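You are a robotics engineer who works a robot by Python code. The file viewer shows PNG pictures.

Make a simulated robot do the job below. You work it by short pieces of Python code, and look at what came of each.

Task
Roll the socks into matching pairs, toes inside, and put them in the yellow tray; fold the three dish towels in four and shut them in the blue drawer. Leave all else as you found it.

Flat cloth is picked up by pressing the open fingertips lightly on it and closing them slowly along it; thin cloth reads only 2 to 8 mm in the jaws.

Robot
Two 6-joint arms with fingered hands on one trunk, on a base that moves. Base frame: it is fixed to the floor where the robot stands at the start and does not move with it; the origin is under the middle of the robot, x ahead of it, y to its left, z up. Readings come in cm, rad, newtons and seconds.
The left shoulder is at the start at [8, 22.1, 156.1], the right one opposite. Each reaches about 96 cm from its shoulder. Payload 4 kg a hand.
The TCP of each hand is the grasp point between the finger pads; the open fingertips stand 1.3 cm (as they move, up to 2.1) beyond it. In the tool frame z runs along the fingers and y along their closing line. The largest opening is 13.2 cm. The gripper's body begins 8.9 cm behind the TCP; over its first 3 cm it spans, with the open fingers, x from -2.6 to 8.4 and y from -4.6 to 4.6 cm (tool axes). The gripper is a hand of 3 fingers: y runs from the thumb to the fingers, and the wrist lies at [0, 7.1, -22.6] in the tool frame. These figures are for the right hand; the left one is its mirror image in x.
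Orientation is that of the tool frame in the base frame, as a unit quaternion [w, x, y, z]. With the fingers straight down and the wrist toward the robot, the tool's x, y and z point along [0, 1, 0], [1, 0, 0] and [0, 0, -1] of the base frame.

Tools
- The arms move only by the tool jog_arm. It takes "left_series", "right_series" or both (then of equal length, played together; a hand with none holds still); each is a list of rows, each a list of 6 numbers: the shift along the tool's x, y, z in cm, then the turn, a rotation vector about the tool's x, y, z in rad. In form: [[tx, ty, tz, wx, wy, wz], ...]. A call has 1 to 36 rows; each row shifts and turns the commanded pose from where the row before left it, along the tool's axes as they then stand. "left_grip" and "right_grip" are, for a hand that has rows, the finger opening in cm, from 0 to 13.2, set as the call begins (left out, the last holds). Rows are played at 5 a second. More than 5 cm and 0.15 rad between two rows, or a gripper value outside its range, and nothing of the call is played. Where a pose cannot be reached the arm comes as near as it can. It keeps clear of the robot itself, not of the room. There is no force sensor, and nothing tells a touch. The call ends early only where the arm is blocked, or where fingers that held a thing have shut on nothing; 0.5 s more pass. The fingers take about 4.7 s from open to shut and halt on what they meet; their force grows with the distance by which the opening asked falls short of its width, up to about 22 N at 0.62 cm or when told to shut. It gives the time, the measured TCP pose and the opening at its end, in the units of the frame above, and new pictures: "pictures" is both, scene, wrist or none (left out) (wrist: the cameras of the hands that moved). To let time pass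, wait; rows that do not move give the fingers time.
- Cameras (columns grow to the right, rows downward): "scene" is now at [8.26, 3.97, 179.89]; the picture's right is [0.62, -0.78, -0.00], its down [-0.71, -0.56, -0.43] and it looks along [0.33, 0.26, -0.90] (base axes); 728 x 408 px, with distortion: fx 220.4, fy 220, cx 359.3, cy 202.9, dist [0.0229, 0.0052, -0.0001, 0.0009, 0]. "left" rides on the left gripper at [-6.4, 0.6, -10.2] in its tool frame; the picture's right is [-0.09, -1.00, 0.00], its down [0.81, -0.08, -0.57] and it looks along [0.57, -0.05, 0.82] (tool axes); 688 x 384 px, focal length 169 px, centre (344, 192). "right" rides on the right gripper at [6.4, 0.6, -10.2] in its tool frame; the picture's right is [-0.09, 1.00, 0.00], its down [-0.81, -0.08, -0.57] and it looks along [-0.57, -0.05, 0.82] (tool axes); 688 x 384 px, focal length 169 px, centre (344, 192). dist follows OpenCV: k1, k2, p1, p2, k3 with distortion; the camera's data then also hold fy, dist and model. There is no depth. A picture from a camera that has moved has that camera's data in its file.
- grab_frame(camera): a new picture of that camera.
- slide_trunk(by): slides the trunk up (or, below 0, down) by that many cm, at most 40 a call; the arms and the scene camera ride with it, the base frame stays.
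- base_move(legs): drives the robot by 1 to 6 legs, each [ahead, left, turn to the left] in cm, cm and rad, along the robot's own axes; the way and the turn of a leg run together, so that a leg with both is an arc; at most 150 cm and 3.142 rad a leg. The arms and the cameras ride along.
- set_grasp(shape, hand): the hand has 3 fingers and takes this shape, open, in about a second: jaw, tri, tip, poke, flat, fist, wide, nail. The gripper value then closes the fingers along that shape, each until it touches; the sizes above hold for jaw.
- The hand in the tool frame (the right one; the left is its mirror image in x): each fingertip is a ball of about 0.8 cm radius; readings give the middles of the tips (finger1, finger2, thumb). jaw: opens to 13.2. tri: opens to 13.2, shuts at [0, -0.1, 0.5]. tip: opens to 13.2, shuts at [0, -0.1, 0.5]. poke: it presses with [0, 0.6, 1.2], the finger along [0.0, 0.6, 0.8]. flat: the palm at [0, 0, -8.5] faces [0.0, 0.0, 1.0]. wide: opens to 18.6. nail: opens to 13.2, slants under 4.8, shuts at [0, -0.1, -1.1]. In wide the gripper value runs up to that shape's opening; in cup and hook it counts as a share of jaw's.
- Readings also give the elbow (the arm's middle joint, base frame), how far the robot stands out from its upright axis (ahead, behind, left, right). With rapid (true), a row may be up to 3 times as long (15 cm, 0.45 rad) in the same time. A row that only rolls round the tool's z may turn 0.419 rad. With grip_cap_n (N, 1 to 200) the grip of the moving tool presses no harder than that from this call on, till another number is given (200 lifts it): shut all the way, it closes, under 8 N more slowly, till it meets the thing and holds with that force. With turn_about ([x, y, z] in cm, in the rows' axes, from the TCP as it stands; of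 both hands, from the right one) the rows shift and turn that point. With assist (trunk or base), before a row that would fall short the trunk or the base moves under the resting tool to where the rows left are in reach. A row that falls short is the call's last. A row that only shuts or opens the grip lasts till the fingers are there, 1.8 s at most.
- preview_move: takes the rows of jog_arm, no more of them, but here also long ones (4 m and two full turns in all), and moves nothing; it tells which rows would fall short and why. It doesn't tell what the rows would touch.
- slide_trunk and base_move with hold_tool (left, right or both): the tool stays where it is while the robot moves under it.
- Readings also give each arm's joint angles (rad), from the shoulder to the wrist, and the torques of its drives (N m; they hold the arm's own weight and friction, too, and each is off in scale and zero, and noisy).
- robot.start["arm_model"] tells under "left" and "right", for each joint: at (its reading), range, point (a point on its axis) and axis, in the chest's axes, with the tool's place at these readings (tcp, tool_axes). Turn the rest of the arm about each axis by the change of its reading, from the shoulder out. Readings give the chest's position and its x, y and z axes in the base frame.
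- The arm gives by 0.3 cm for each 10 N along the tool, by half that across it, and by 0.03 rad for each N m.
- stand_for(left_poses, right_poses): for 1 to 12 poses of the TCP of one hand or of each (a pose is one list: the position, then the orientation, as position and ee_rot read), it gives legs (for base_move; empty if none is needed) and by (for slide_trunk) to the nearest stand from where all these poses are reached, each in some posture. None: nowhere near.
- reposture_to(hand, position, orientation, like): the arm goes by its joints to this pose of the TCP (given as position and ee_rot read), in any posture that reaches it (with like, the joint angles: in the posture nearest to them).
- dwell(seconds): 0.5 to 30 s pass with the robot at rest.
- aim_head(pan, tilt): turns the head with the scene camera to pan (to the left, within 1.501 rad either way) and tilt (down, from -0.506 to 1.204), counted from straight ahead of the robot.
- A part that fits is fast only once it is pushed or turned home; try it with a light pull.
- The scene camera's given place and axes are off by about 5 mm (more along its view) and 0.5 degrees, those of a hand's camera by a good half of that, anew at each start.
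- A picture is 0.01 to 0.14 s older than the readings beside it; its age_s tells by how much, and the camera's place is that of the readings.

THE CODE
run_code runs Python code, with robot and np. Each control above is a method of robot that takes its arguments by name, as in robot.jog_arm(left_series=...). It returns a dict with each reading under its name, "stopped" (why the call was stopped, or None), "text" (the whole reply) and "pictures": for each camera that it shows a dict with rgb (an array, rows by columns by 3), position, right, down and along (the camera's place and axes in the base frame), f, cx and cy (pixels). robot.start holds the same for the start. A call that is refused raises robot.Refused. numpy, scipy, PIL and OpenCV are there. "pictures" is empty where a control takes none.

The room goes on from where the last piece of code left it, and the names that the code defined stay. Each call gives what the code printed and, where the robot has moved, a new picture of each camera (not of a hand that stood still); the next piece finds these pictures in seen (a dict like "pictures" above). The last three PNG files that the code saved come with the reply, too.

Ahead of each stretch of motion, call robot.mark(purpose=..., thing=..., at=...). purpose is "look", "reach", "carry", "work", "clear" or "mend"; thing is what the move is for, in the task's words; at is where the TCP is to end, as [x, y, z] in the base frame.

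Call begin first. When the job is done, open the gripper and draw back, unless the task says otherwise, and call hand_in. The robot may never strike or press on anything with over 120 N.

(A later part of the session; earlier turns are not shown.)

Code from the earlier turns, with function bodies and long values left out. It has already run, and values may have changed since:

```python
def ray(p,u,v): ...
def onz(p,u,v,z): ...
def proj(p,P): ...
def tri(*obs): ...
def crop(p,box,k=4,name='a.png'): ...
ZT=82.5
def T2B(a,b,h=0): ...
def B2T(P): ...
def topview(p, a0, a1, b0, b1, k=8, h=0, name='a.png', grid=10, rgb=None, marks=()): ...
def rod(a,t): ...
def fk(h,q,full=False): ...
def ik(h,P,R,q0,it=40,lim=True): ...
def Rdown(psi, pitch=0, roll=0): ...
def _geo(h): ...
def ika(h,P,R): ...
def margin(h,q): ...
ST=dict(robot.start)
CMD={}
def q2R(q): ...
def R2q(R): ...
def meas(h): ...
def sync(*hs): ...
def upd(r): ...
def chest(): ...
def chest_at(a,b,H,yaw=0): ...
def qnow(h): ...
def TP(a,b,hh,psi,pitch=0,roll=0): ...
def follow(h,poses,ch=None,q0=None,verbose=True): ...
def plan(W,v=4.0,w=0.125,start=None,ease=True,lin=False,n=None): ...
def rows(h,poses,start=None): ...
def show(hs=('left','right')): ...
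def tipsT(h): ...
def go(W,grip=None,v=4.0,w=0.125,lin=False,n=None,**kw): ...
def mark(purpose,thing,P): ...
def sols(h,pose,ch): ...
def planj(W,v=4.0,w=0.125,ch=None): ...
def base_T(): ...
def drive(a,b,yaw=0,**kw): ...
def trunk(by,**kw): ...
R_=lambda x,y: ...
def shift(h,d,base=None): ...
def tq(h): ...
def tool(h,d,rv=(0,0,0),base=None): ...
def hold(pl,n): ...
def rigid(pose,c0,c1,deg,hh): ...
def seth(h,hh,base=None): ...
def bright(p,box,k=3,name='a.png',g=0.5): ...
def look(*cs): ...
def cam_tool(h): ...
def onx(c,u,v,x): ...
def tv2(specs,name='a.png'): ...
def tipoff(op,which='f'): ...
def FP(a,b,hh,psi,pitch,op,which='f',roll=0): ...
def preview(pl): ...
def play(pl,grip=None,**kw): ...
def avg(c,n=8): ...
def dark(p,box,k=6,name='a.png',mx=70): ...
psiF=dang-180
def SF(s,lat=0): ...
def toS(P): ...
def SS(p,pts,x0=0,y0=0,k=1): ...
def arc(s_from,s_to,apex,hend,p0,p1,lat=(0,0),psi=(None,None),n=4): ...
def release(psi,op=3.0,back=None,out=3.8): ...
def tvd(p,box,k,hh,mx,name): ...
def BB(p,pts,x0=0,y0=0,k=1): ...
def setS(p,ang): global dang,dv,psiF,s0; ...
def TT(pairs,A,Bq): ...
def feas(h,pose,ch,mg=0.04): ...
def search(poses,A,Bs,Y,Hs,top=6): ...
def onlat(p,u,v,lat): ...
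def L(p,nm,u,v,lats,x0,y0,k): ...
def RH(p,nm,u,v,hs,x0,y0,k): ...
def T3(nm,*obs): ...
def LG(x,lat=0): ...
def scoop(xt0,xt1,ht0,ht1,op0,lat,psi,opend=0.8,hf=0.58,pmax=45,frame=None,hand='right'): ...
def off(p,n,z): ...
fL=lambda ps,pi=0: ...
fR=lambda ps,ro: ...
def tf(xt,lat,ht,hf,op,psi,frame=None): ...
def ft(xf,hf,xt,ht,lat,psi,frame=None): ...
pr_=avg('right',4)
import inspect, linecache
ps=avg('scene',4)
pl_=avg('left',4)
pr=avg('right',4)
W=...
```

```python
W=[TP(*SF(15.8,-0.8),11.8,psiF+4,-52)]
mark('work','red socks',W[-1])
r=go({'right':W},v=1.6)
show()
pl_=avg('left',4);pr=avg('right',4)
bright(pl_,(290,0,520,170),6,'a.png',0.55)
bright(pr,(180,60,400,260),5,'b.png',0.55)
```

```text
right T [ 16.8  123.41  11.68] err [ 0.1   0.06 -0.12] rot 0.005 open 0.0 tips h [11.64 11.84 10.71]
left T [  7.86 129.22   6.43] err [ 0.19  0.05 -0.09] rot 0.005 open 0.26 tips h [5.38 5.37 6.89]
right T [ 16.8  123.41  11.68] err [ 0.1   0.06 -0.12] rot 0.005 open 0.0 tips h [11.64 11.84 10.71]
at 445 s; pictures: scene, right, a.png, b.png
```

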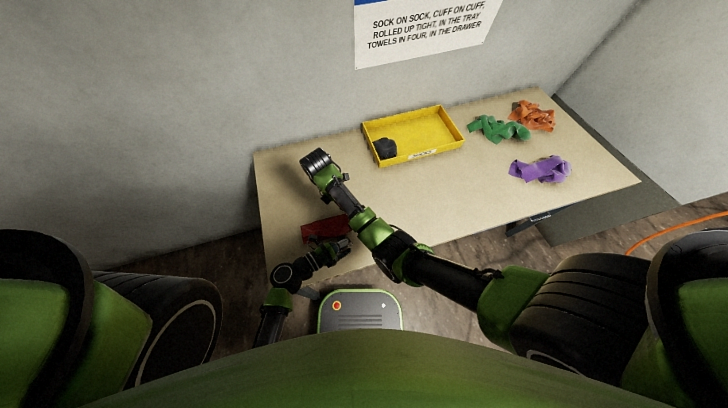

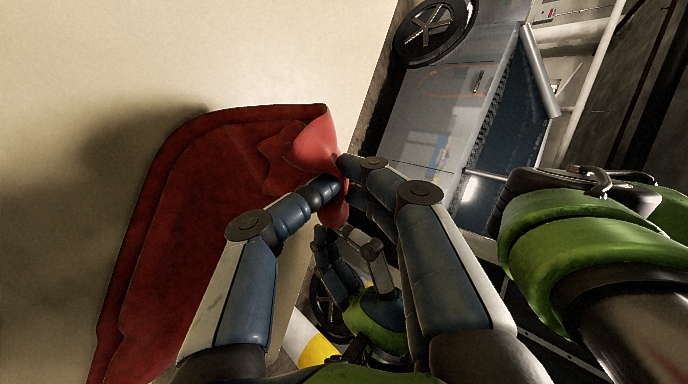

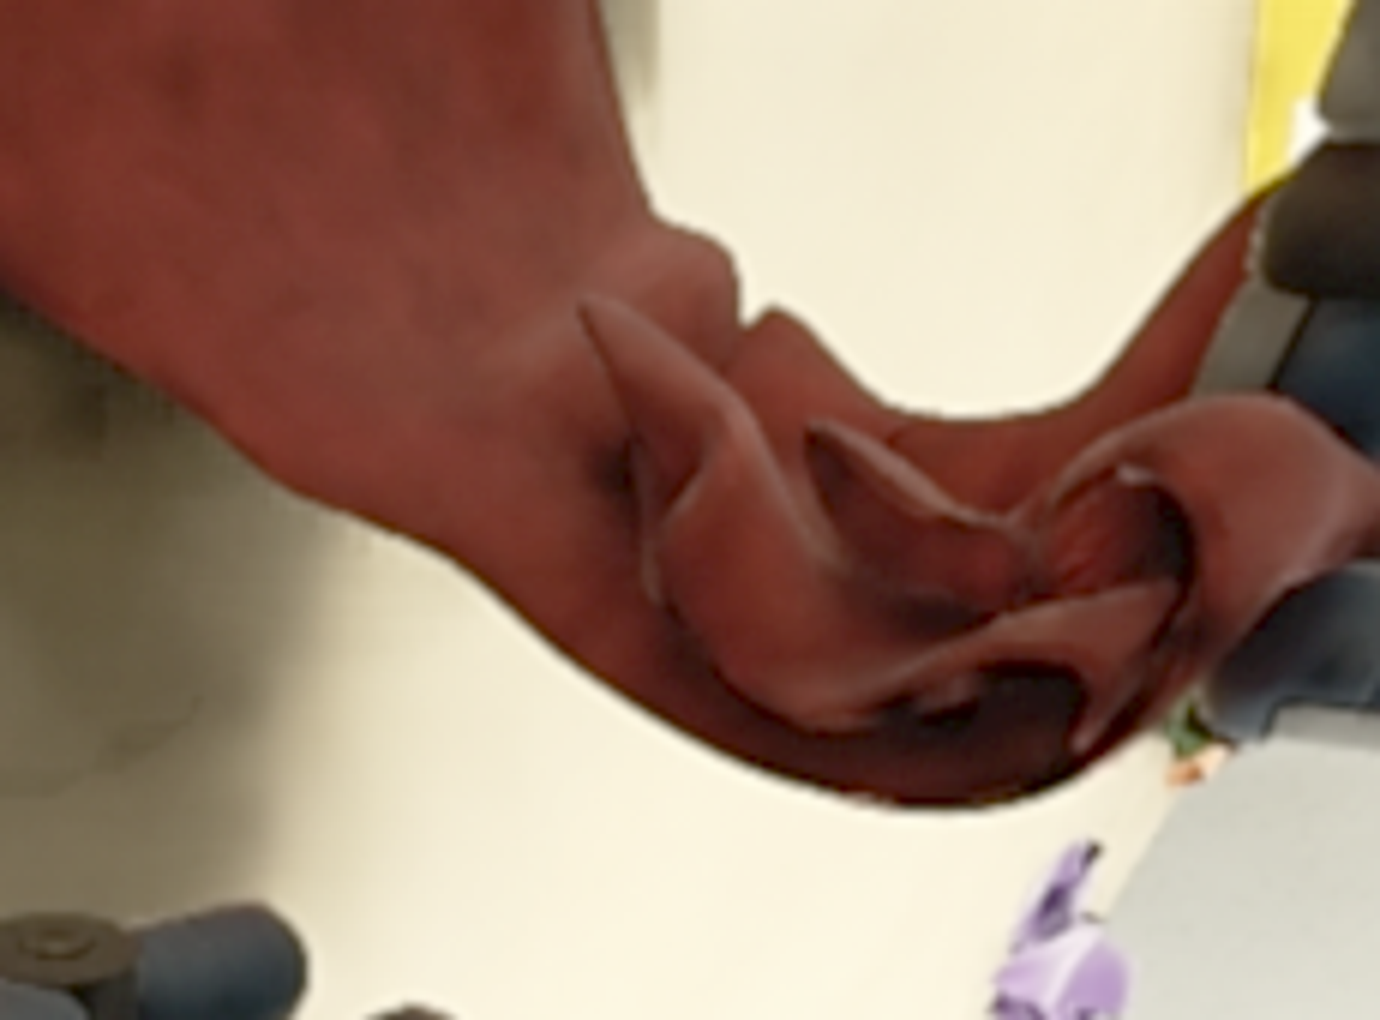

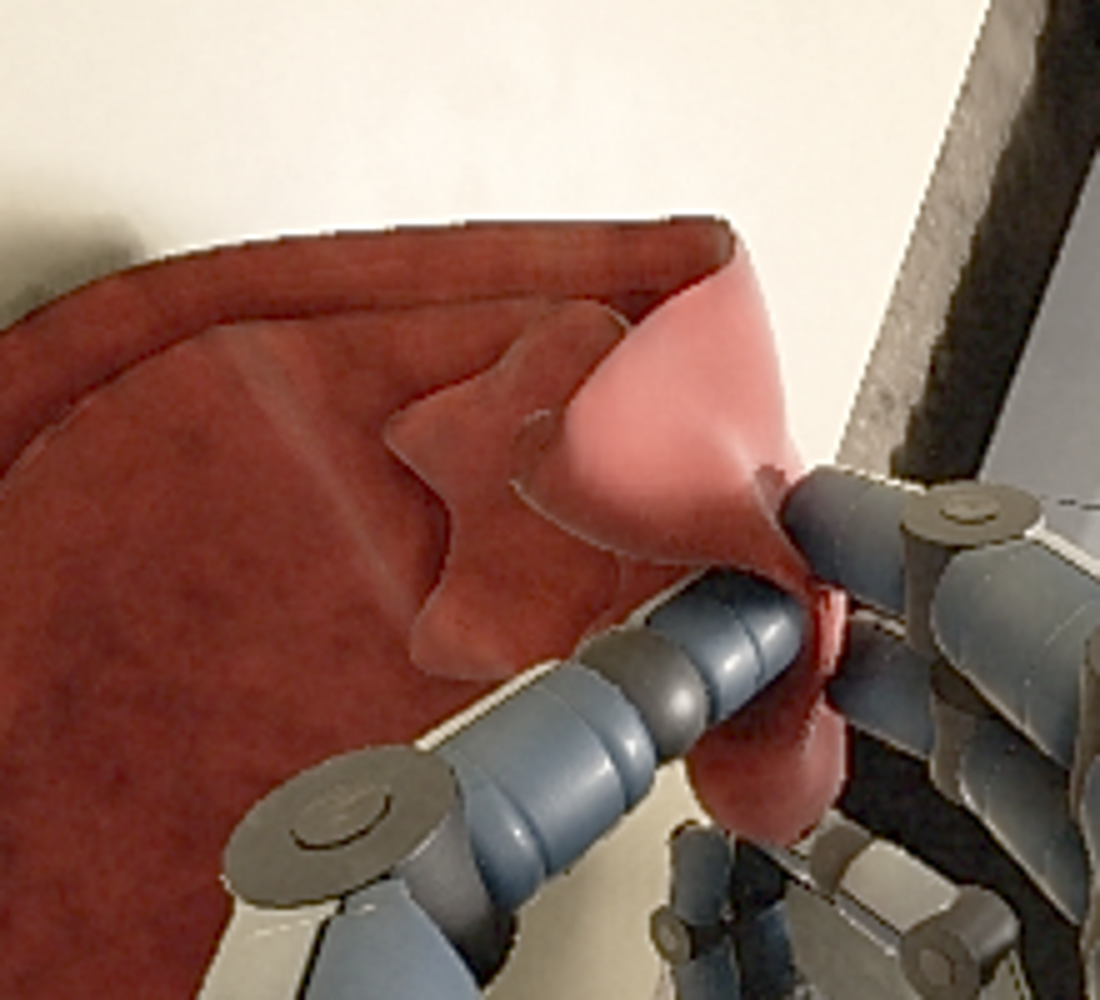

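```python
L(pl_,'A tip near',580,305,[3,1.5,0,-2],290,0,6)
L(pl_,'A tip far',700,235,[0,-2,-4],290,0,6)
L(pl_,'B tip near',810,430,[3,1.5,0,-2],290,0,6)
L(pl_,'B tip far',775,308,[0,-2,-4],290,0,6)
L(pl_,'back',950,805,[3,1.5,0,-2],290,0,6)
L(pl_,'foot',330,505,[4,3,1.5],290,0,6)
RH(pr,'A tip 1',390,430,[2,3,4,5],180,60,5)
RH(pr,'A tip 2',420,660,[2,3,4,5],180,60,5)
RH(pr,'B tip 1',515,480,[4,5,6,7],180,60,5)
```

```text
A tip near [array([18.4,  3. ,  5. ]), array([18.2,  1.5,  3.9]), array([17.9, -0. ,  2.9]), array([17.6, -2. ,  1.4])]
A tip far [array([18.6, -0. ,  4.5]), array([18.3, -2. ,  3.3]), array([18.1, -4. ,  2.2])]
B tip near [array([17.5,  3. ,  7.8]), array([17.1,  1.5,  7.1]), array([16.7, -0. ,  6.4]), array([16.3, -2. ,  5.4])]
B tip far [array([17.9, -0. ,  5.7]), array([17.6, -2. ,  4.6]), array([17.3, -4. ,  3.6])]
back [array([14.2,  3. , 10.2]), array([13.5,  1.5,  9.8]), array([12.7,  0. ,  9.4]), array([11.6, -2. ,  8.9])]
foot [array([16.5,  4. ,  1.9]), array([16.1,  3. ,  0.9]), array([15.6,  1.5, -0.8])]
A tip 1 [array([16.7, -2.3,  2. ]), array([17.1, -2.5,  3. ]), array([17.6, -2.8,  4. ]), array([18. , -3.1,  5. ])]
A tip 2 [array([17.6,  2.4,  2. ]), array([18. ,  1.9,  3. ]), array([18.3,  1.3,  4. ]), array([18.7,  0.8,  5. ])]
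B tip 1 [array([15.5, -1.3,  4. ]), array([16.1, -1.7,  5. ]), array([16.7, -2. ,  6. ]), array([17.3, -2.4,  7. ])]
at 445 s; pictures: none, as the robot has not moved
```

```python
ps=avg('scene',4)
tv2([(pr,(5,32,112,148),25,0.3,0.6),(ps,(5,32,112,148),25,0.3,0.7)])
```

```text
at 445 s; pictures: a.png
```

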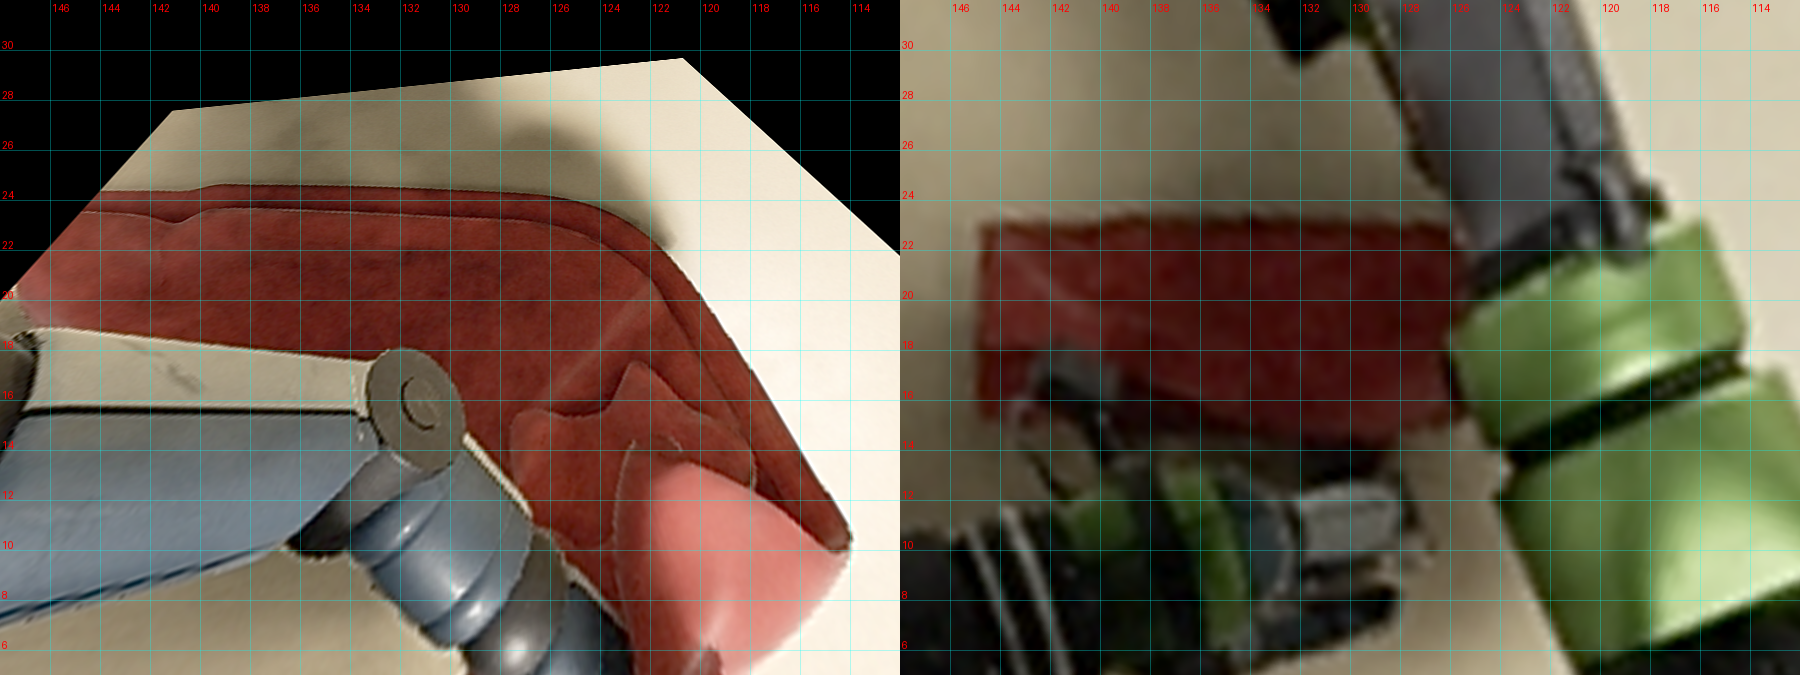

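```python
W=[TP(17.0,123.9,9.4,-138,-53),TP(18.6,126.0,8.2,-131,-55),TP(19.9,128.8,7.3,-122,-56)]
mark('work','red socks',W[-1])
r=go({'right':W},v=1.1)
show()
pl_=avg('left',4);pr=avg('right',4)
bright(pl_,(270,0,500,170),6,'a.png',0.55)
bright(pr,(180,60,400,260),5,'b.png',0.55)
```

```text
right T [ 19.99 128.9    7.2 ] err [ 0.1   0.09 -0.1 ] rot 0.005 open 0.0 tips h [7.21 7.41 6.22]
left T [  7.86 129.24   6.43] err [ 0.19  0.07 -0.09] rot 0.005 open 0.26 tips h [5.38 5.37 6.89]
right T [ 19.99 128.9    7.2 ] err [ 0.1   0.09 -0.1 ] rot 0.005 open 0.0 tips h [7.21 7.41 6.22]
at 448 s; pictures: scene, right, a.png, b.png
```

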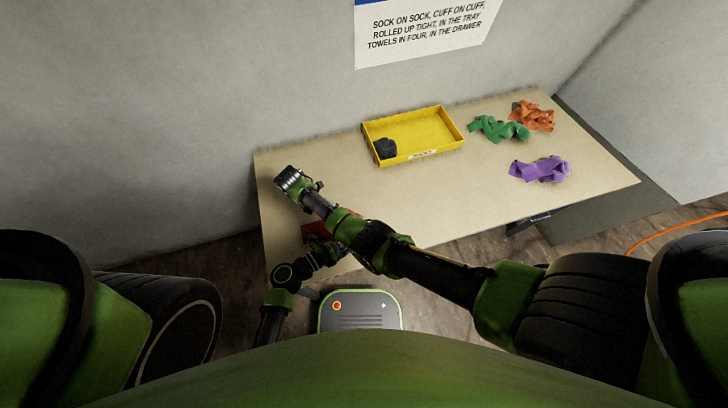

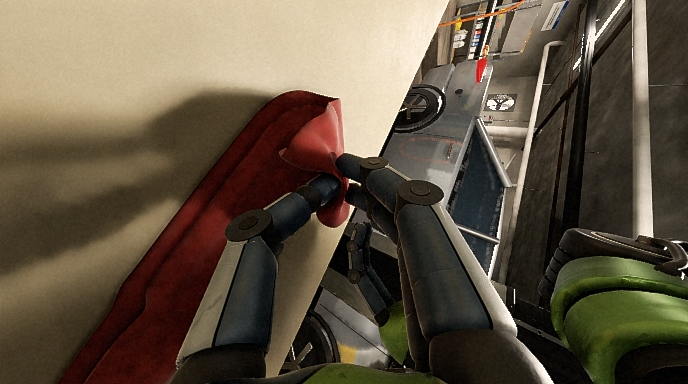

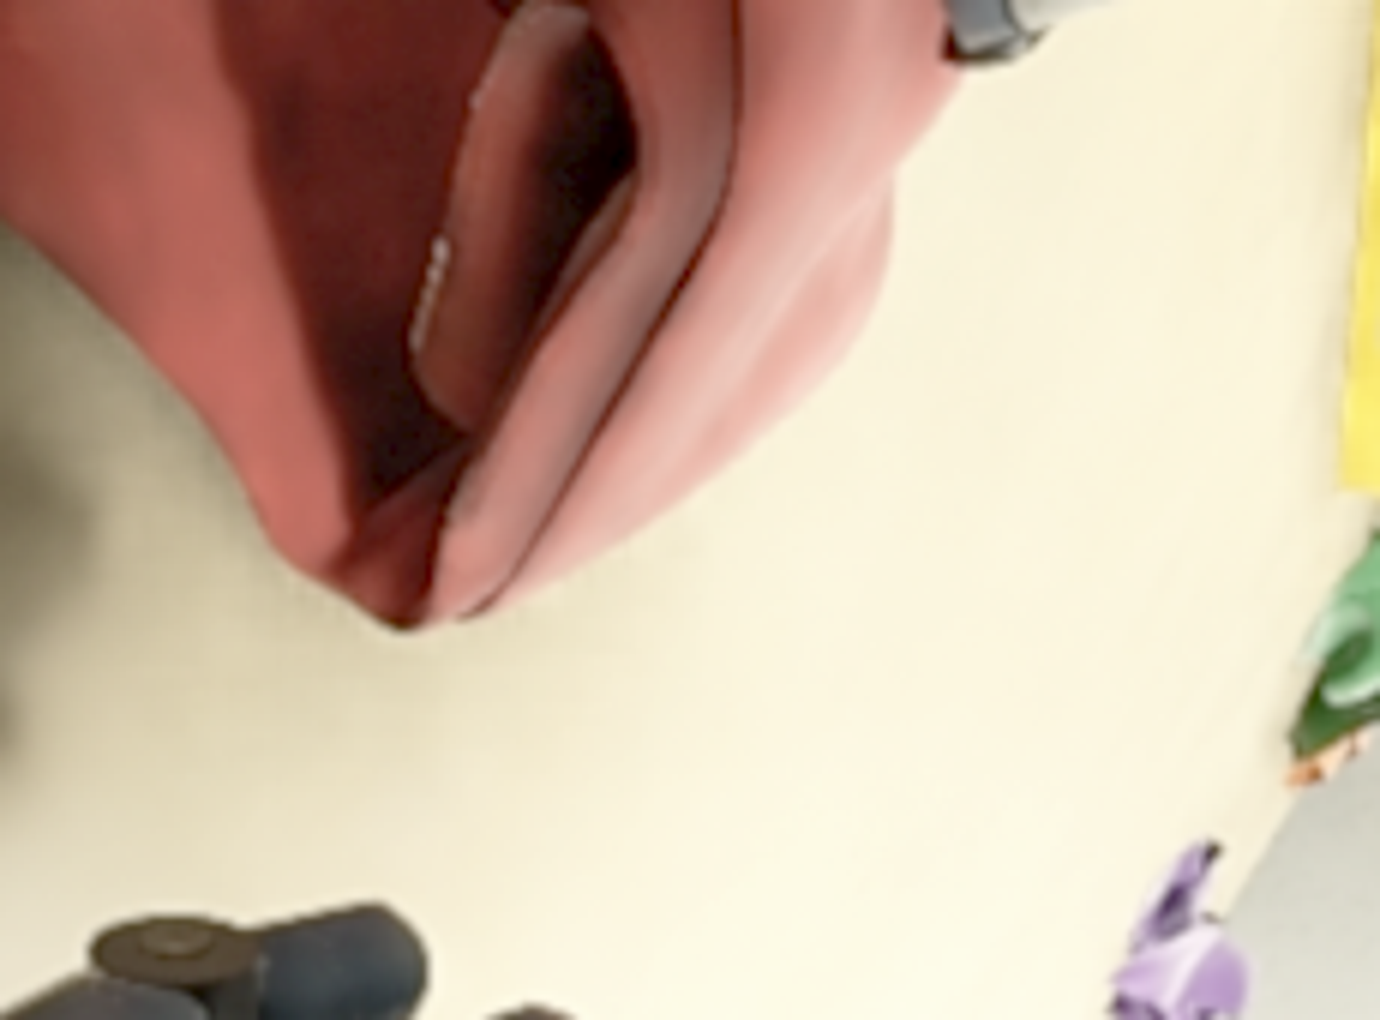

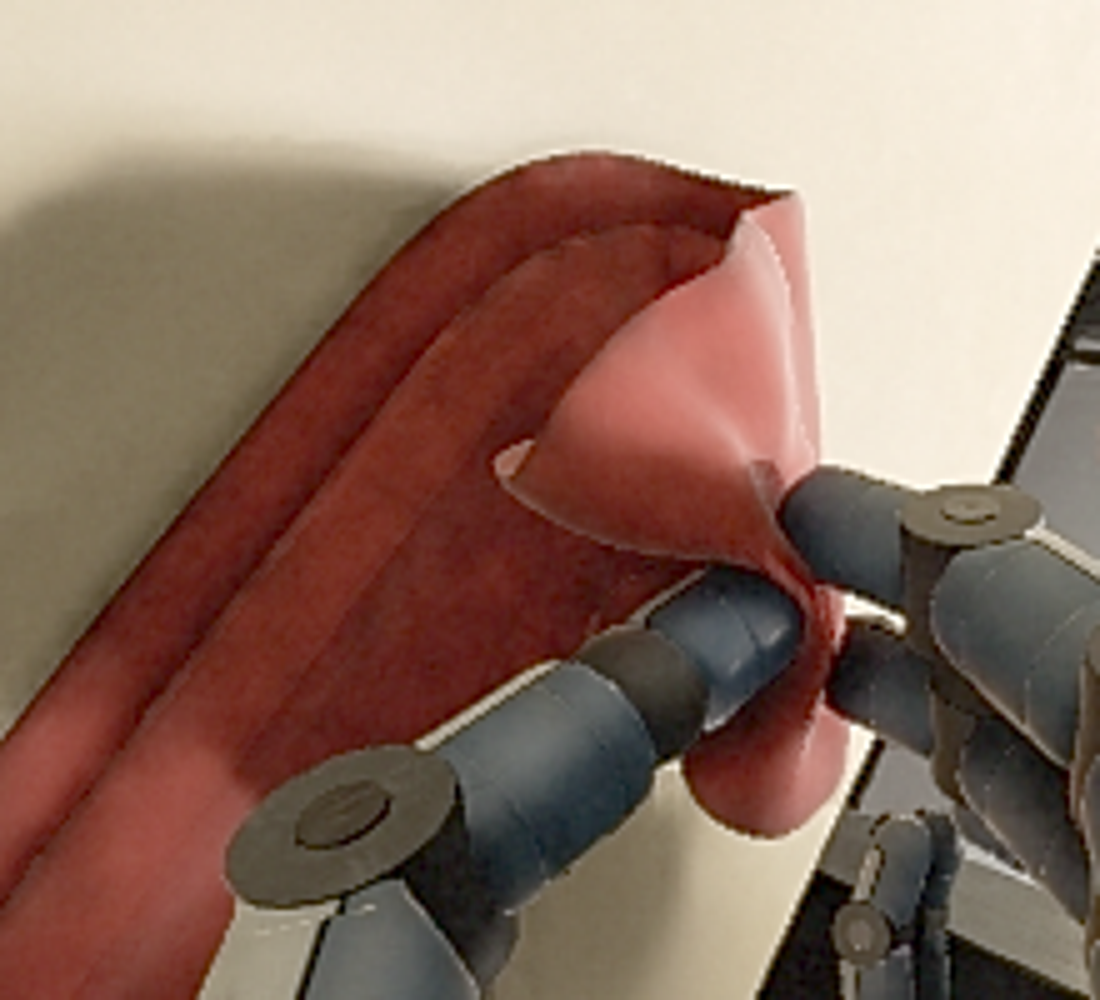

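```python
def TH_(p,nm,u,v,hs,x0,y0,k):
    print(nm,[B2T(onz(p,x0+u/k,y0+v/k,ZT+hh)).round(1) for hh in hs])
TH_(pl_,'rear inner',400,625,[0,0.5,1,2],270,0,6)
TH_(pl_,'A tip near',415,350,[0.5,1,2,3],270,0,6)
TH_(pr,'rear outer',800,195,[0,1,2,3],180,60,5)
TH_(pr,'heel',590,153,[0,1,2],180,60,5)
TH_(pr,'B tip',495,465,[1,2,3,4],180,60,5)
bright(pl_,(150,0,600,260),3,'a.png',0.6)
print(ST['left_joint angles'],ST['right_joint angles'])
for psl in (110,120,130,140):
    print(psl,preview(plan({'left':[FP(16.8,128.8,1.4,psl,46,0.3)]})))
```

```text
rear inner [array([ 13.1, 126.1,   0. ]), array([ 13. , 126.5,   0.5]), array([ 13., 127.,   1.]), array([ 12.8, 127.9,   2. ])]
A tip near [array([ 16.1, 127.7,   0.5]), array([ 16. , 128.1,   1. ]), array([ 15.6, 129. ,   2. ]), array([ 15.2, 129.8,   3. ])]
rear outer [array([ 17.8, 118. ,   0. ]), array([ 18.7, 119. ,   1. ]), array([ 19.6, 120.1,   2. ]), array([ 20.5, 121.2,   3. ])]
heel [array([ 22.5, 122.4,   0. ]), array([ 23. , 123.2,   1. ]), array([ 23.6, 123.9,   2. ])]
B tip [array([ 21.4, 128.4,   1. ]), array([ 22.1, 128.7,   2. ]), array([ 22.8, 129. ,   3. ]), array([ 23.4, 129.3,   4. ])]
[-0.089, -0.705, 0.0, 2.065, 1.628, -0.827, 1.377] [-0.845, 0.621, 0.0, 0.897, -0.129, -1.763, 2.665]
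110 True
120 True
130 True
left hand would fall short: row 5, 6 (row 5: joint 4 at its end (1 is at the shoulder); short by 0.5 cm and 0.035 rad; another posture of the arm reaches the last pose; with assist the robot looks for a place from which the rows are in reach)
140 False
at 448 s; pictures: scene, a.png
```

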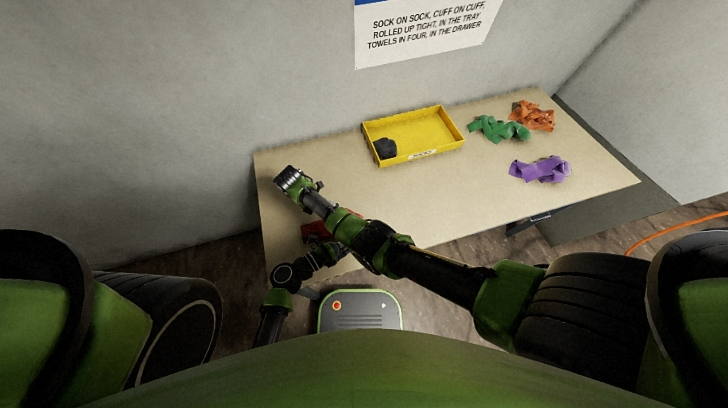

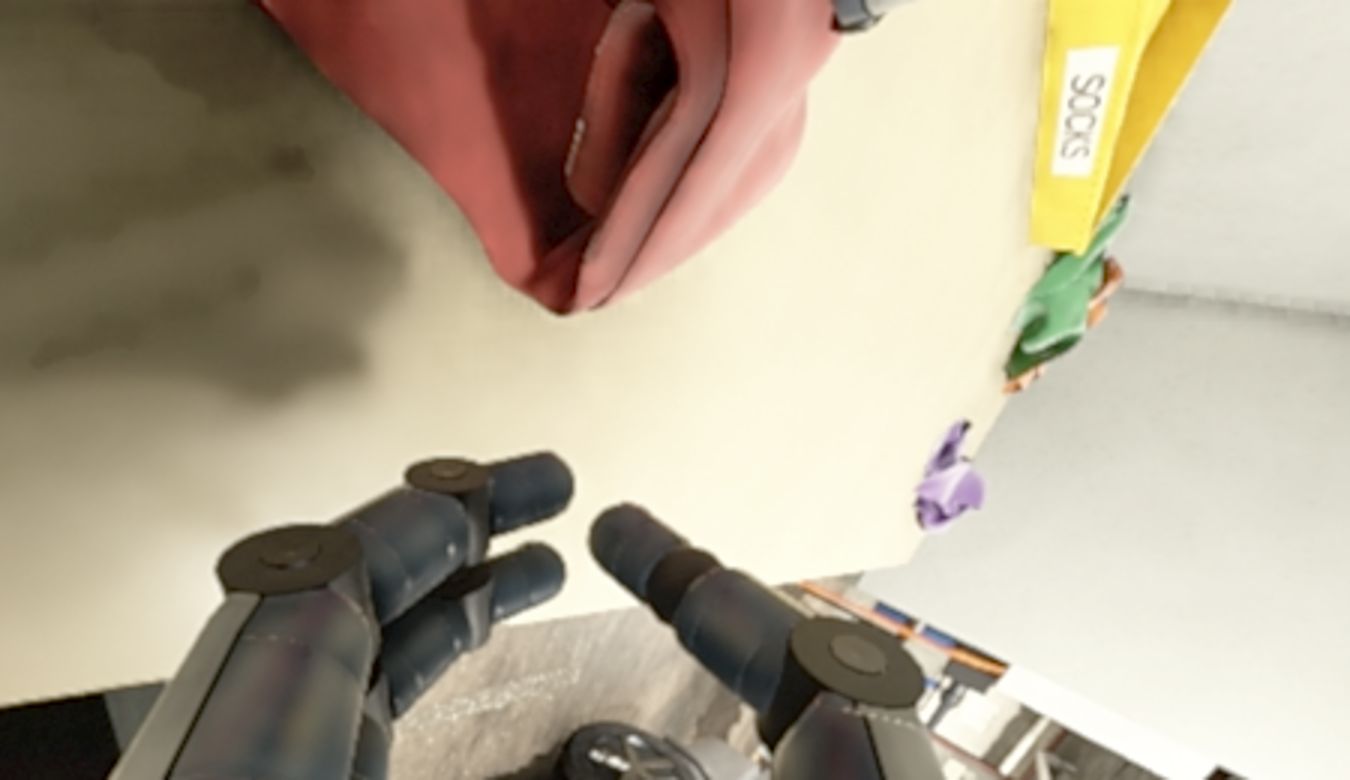

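```python
W={'right':[TP(20.3,129.6,5.2,-123,-55),TP(20.1,129.4,3.8,-125,-54),TP(19.0,127.8,3.3,-128,-53)],
   'left':[FP(8.8,129.3,5.5,115,44,0.3),FP(9.8,130.0,5.5,120,45,0.3),FP(10.8,130.5,5.4,125,46,0.3)]}
mark('work','red socks',W['right'][-1])
r=go(W,v=1.0)
show()
pl_=avg('left',4);pr=avg('right',4)
bright(pl_,(230,20,490,210),5,'a.png',0.55)
bright(pr,(160,20,400,260),4,'b.png',0.55)
```

```text
right T [ 19.   127.86   3.3 ] err [0.   0.06 0.  ] rot 0.001 open 0.0 tips h [3.27 3.47 2.33]
left T [ 11.08 130.25   6.36] err [ 0.12 -0.04 -0.07] rot 0.006 open 0.26 tips h [5.29 5.29 6.85]
left T [ 11.08 130.25   6.36] err [ 0.12 -0.04 -0.07] rot 0.006 open 0.26 tips h [5.29 5.29 6.85]
right T [ 19.   127.86   3.3 ] err [0.   0.06 0.  ] rot 0.001 open 0.0 tips h [3.27 3.47 2.33]
at 451 s; pictures: scene, right, left, a.png, b.png
```

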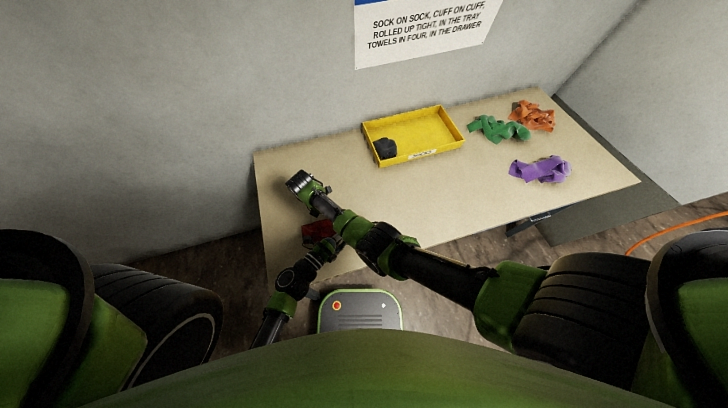

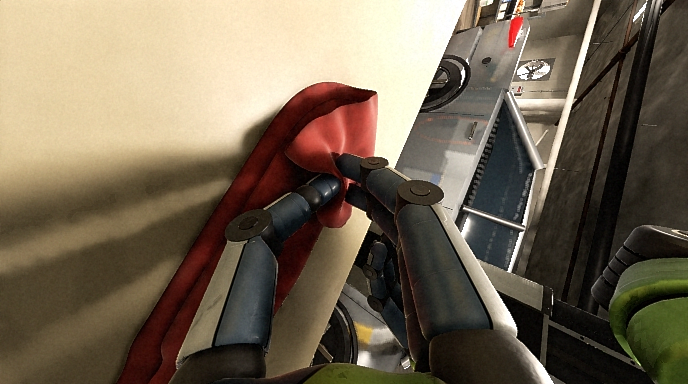

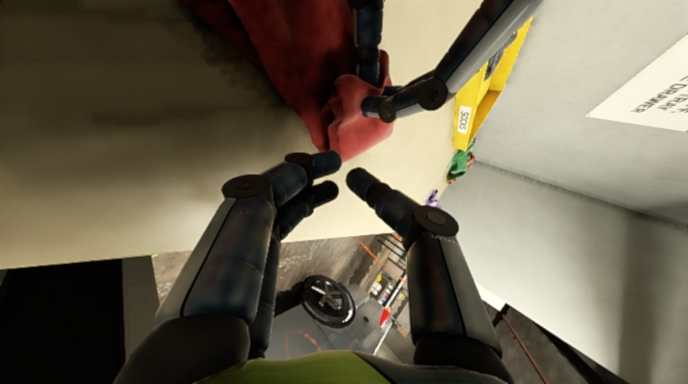

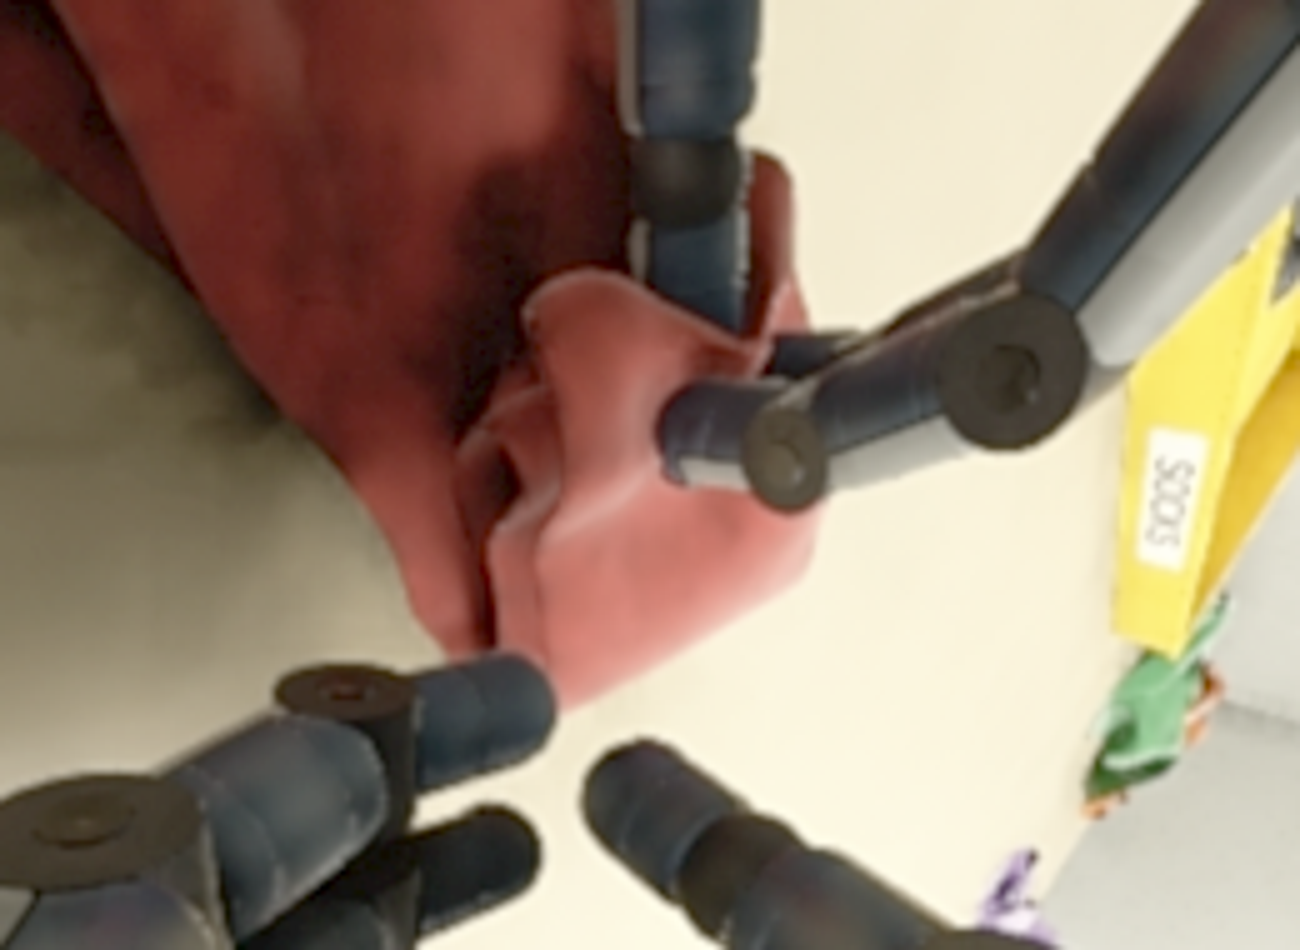

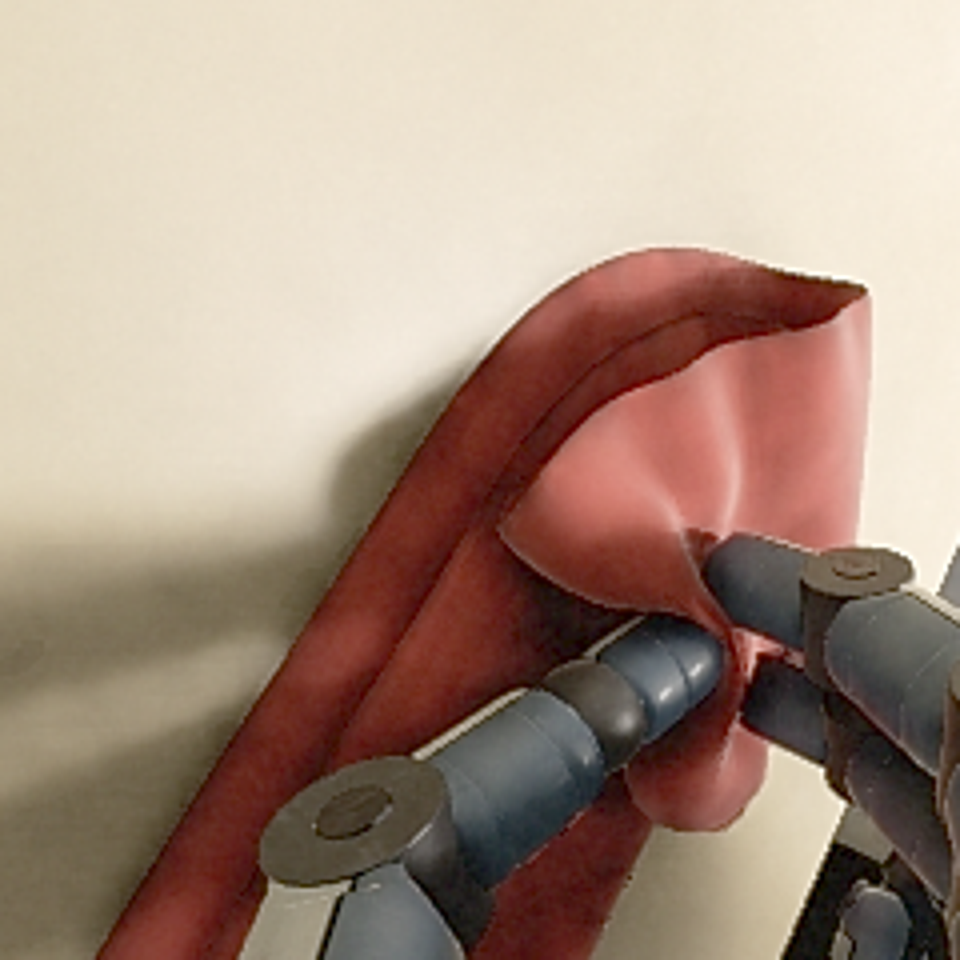

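```python
T3('rear outer',(pr,377,92.5),(pl_,391,134.4))
T3('front outer',(pr,160+500/4,20+530/4),(pl_,230+770/5,20+155/5))
TH_(pl_,'rear inner',560,712,[0,0.5,1,2],230,20,5)
TH_(pl_,'inner edge mid',540,545,[1,1.5,2,3],230,20,5)
TH_(pl_,'inner edge mid A',490,540,[1,1.5,2,3],230,20,5)
TH_(pl_,'inner front',530,315,[1,1.5,2,3],230,20,5)
TH_(pl_,'base edge',410,610,[0,0.5],230,20,5)
TH_(pl_,'base edge2',340,470,[0,0.5],230,20,5)
print(tipsT('right'),tipsT('left'))
tv2([(pl_,(8,28,116,138),35,1.5,0.6),(pr,(8,28,116,138),35,1.0,0.6)])
```

```text
rear outer S [15.4 -5. ] T [ 18.8 119.7   2.3] [0.02 0.02]
front outer S [23.6 -0.8] T [ 23.  127.9   1.6] [0.25 0.25]
rear inner [array([ 12.6, 123.2,   0. ]), array([ 12.6, 123.9,   0.5]), array([ 12.5, 124.5,   1. ]), array([ 12.5, 125.8,   2. ])]
inner edge mid [array([ 15.1, 127.6,   1. ]), array([ 15. , 128.1,   1.5]), array([ 14.8, 128.6,   2. ]), array([ 14.6, 129.7,   3. ])]
inner edge mid A [array([ 14.6, 128.8,   1. ]), array([ 14.5, 129.3,   1.5]), array([ 14.3, 129.8,   2. ]), array([ 14.1, 130.7,   3. ])]
inner front [array([ 17.8, 130.3,   1. ]), array([ 17.6, 130.7,   1.5]), array([ 17.3, 131.1,   2. ]), array([ 16.9, 131.9,   3. ])]
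base edge [array([ 12.8, 128.9,   0. ]), array([ 12.7, 129.3,   0.5])]
base edge2 [array([ 14.1, 131.5,   0. ]), array([ 14. , 131.8,   0.5])]
[[ 19.42 126.48   3.27]
 [ 17.51 127.82   3.47]
 [ 19.09 128.07   2.33]] [[ 11.85 131.21   5.29]
 [  9.97 129.79   5.29]
 [ 11.68 129.46   6.85]]
at 451 s; pictures: a.png
```

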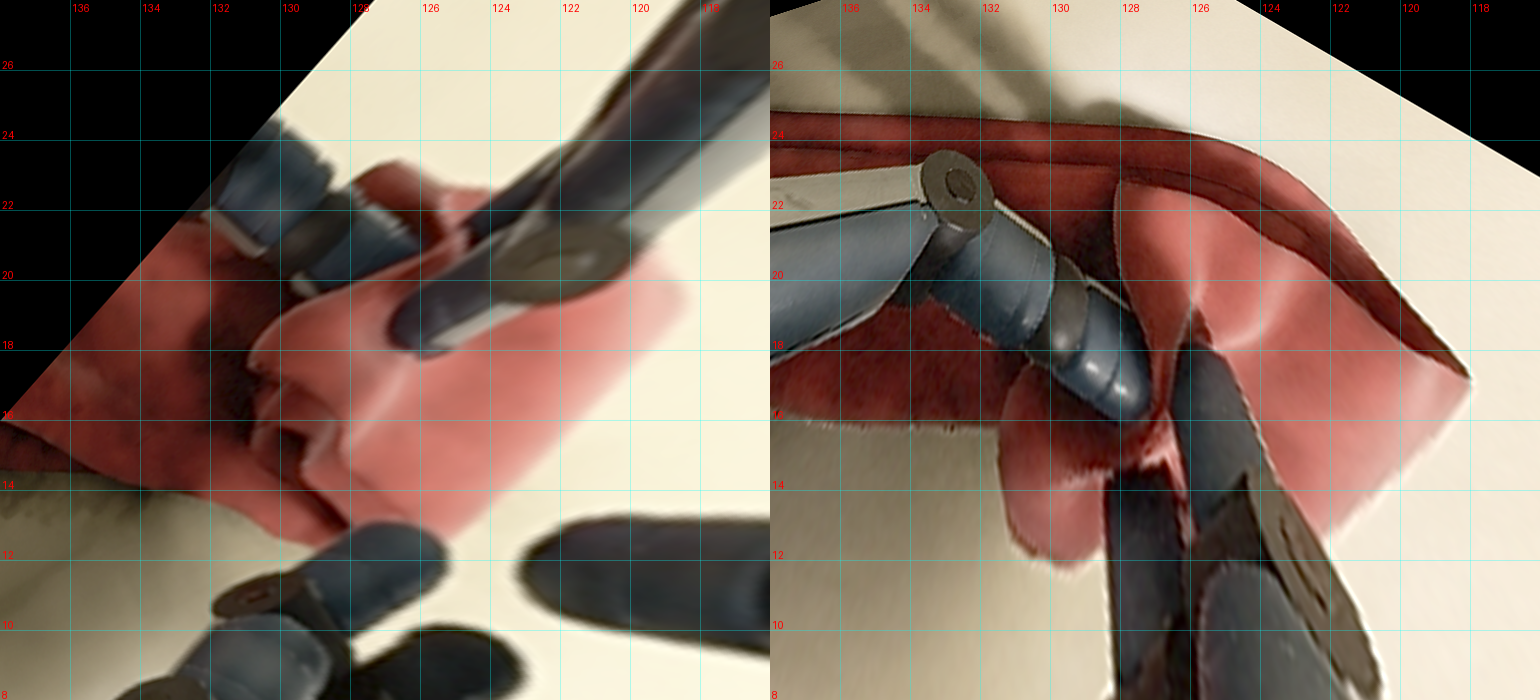

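```python
setS((15.6,122.75),48)
print(toS(CMD['right'][0]),psiF)
PSL=125
W=[FP(*SF(2.6,4.6),4.3,PSL,46,0.3),FP(*SF(2.6,3.8),2.8,PSL,46,0.3),FP(*SF(2.6,3.7),1.45,PSL,46,0.3)]
mark('work','red socks',W[-1])
r=go({'left':W},v=[1.5,1.0,0.6])
show()
pl_=avg('left',4)
bright(pl_,(230,20,490,240),5,'a.png',0.55)
```

```text
[6.03 0.85] -132
left T [ 14.79 126.89   2.57] err [ 0.04 -0.05  0.09] rot 0.004 open 0.26 tips h [1.66 1.59 3.06]
left T [ 14.79 126.89   2.57] err [ 0.04 -0.05  0.09] rot 0.004 open 0.26 tips h [1.66 1.59 3.06]
right T [ 18.97 127.84   3.27] err [-0.03  0.05 -0.03] rot 0.003 open 0.0 tips h [3.23 3.44 2.3 ]
at 455 s; pictures: scene, left, a.png
```

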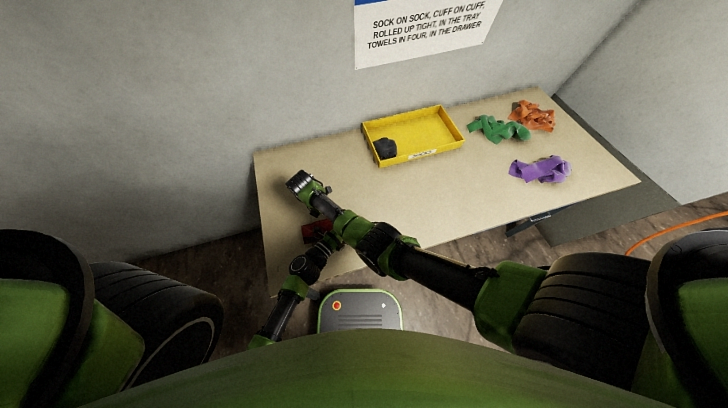

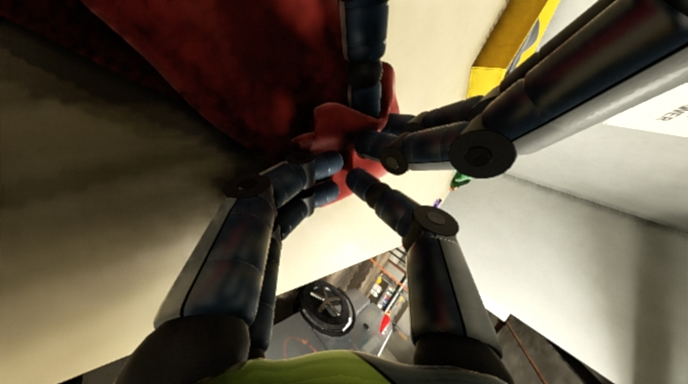

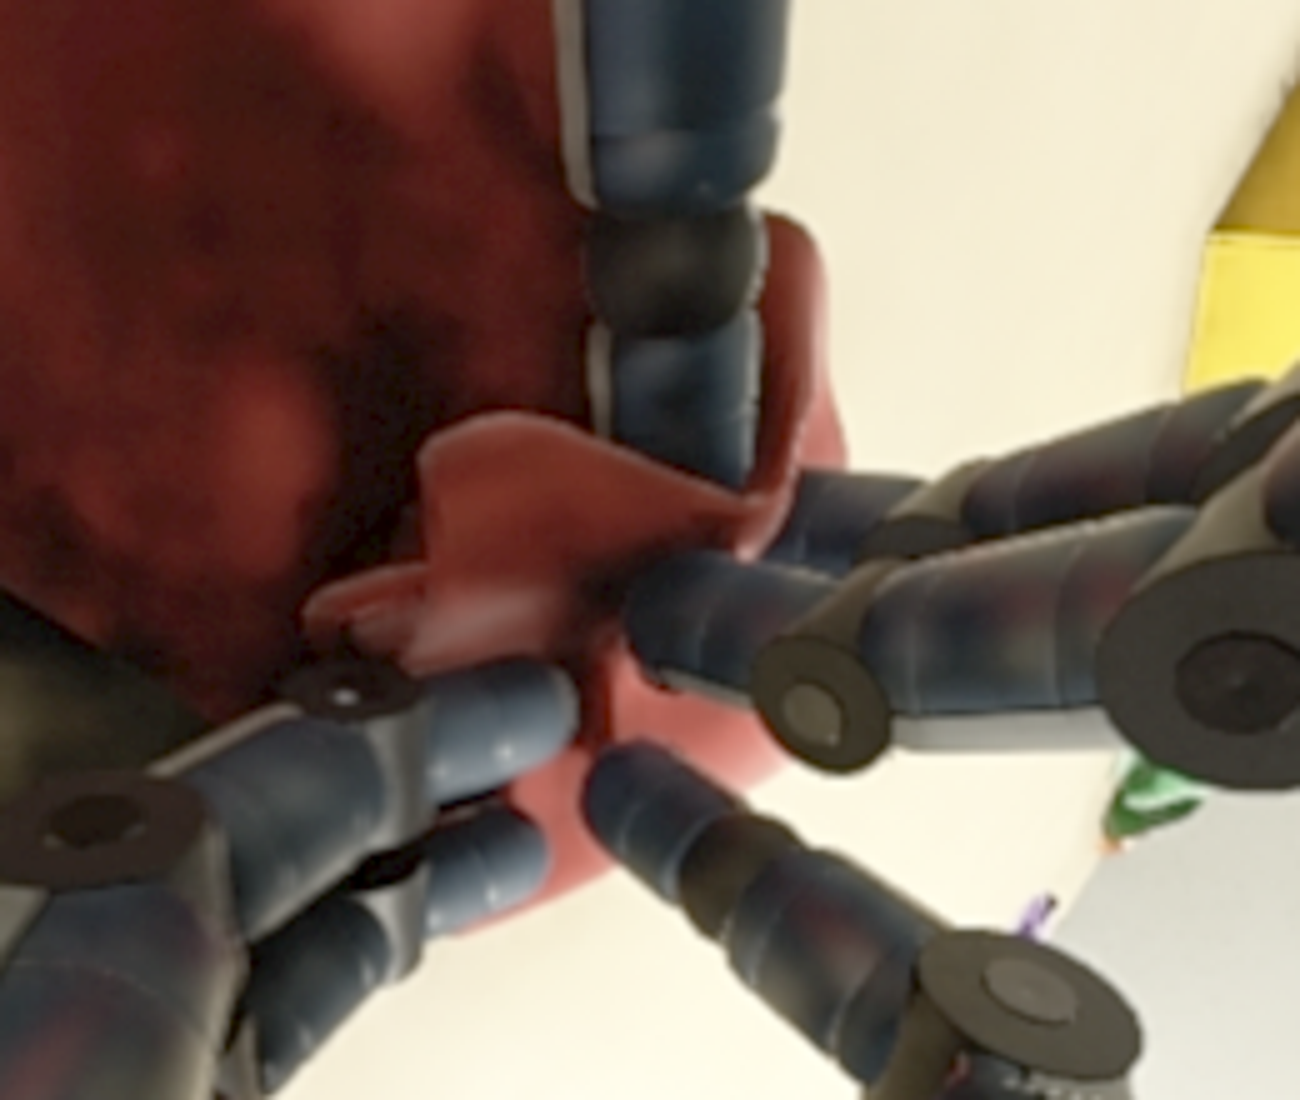

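```python
ks=[k for k in linecache.cache if k.startswith('code')]
ks=sorted(ks,key=lambda k:int(''.join(c for c in k if c.isdigit()) or 0))
idx=[i for i,k in enumerate(ks) if 'release(psiF,op=2.5' in ''.join(linecache.getlines(k))]
print([ks[i] for i in idx],len(ks))
i=[j for j in idx if j<len(ks)-1]
for k in ks[i[0]:i[0]+0]:pass
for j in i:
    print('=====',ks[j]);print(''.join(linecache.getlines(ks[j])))
```

```text
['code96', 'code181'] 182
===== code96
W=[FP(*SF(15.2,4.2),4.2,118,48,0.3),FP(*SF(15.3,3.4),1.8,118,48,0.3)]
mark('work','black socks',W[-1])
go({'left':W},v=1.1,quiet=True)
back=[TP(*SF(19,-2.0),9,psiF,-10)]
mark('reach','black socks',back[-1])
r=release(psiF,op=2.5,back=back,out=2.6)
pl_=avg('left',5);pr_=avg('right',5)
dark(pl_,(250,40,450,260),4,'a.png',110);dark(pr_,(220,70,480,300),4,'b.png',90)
at 455 s; pictures: none, as the robot has not moved
```

```python
ps_=-128
mark('clear','red socks',TP(*SF(6,-1.6),8.5,psiF,-8))
pl=plan({'right':[FP(*SF(7.6,0.1),2.25,ps_,-52,2.5,'t')]},n=6,ease=False)
play(pl,grip={'right':2.5},quiet=True)
W=[FP(*SF(9.6,-0.2),2.4,ps_,-49,2.5,'t'),FP(*SF(10.8,-0.8),5.6,ps_-1,-34,2.5,'t'),TP(*SF(6,-1.6),8.5,psiF,-8)]
r=go({'right':W},v=[1.2,1.5,2.2])
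show()
pl_=avg('left',4);pr=avg('right',4)
bright(pl_,(230,20,490,240),5,'a.png',0.55)
bright(pr,(200,60,480,320),4,'b.png',0.55)
```

```text
right T [ 20.87 126.14   8.47] err [ 0.06 -0.   -0.03] rot 0.002 open 2.5 tips h [8.31 8.17 7.8 ]
left T [ 14.75 126.86   2.53] err [-0.01 -0.08  0.05] rot 0.004 open 0.23 tips h [1.52 1.52 3.02]
right T [ 20.87 126.14   8.47] err [ 0.06 -0.   -0.03] rot 0.002 open 2.5 tips h [8.31 8.17 7.8 ]
at 460 s; pictures: scene, right, a.png, b.png
```

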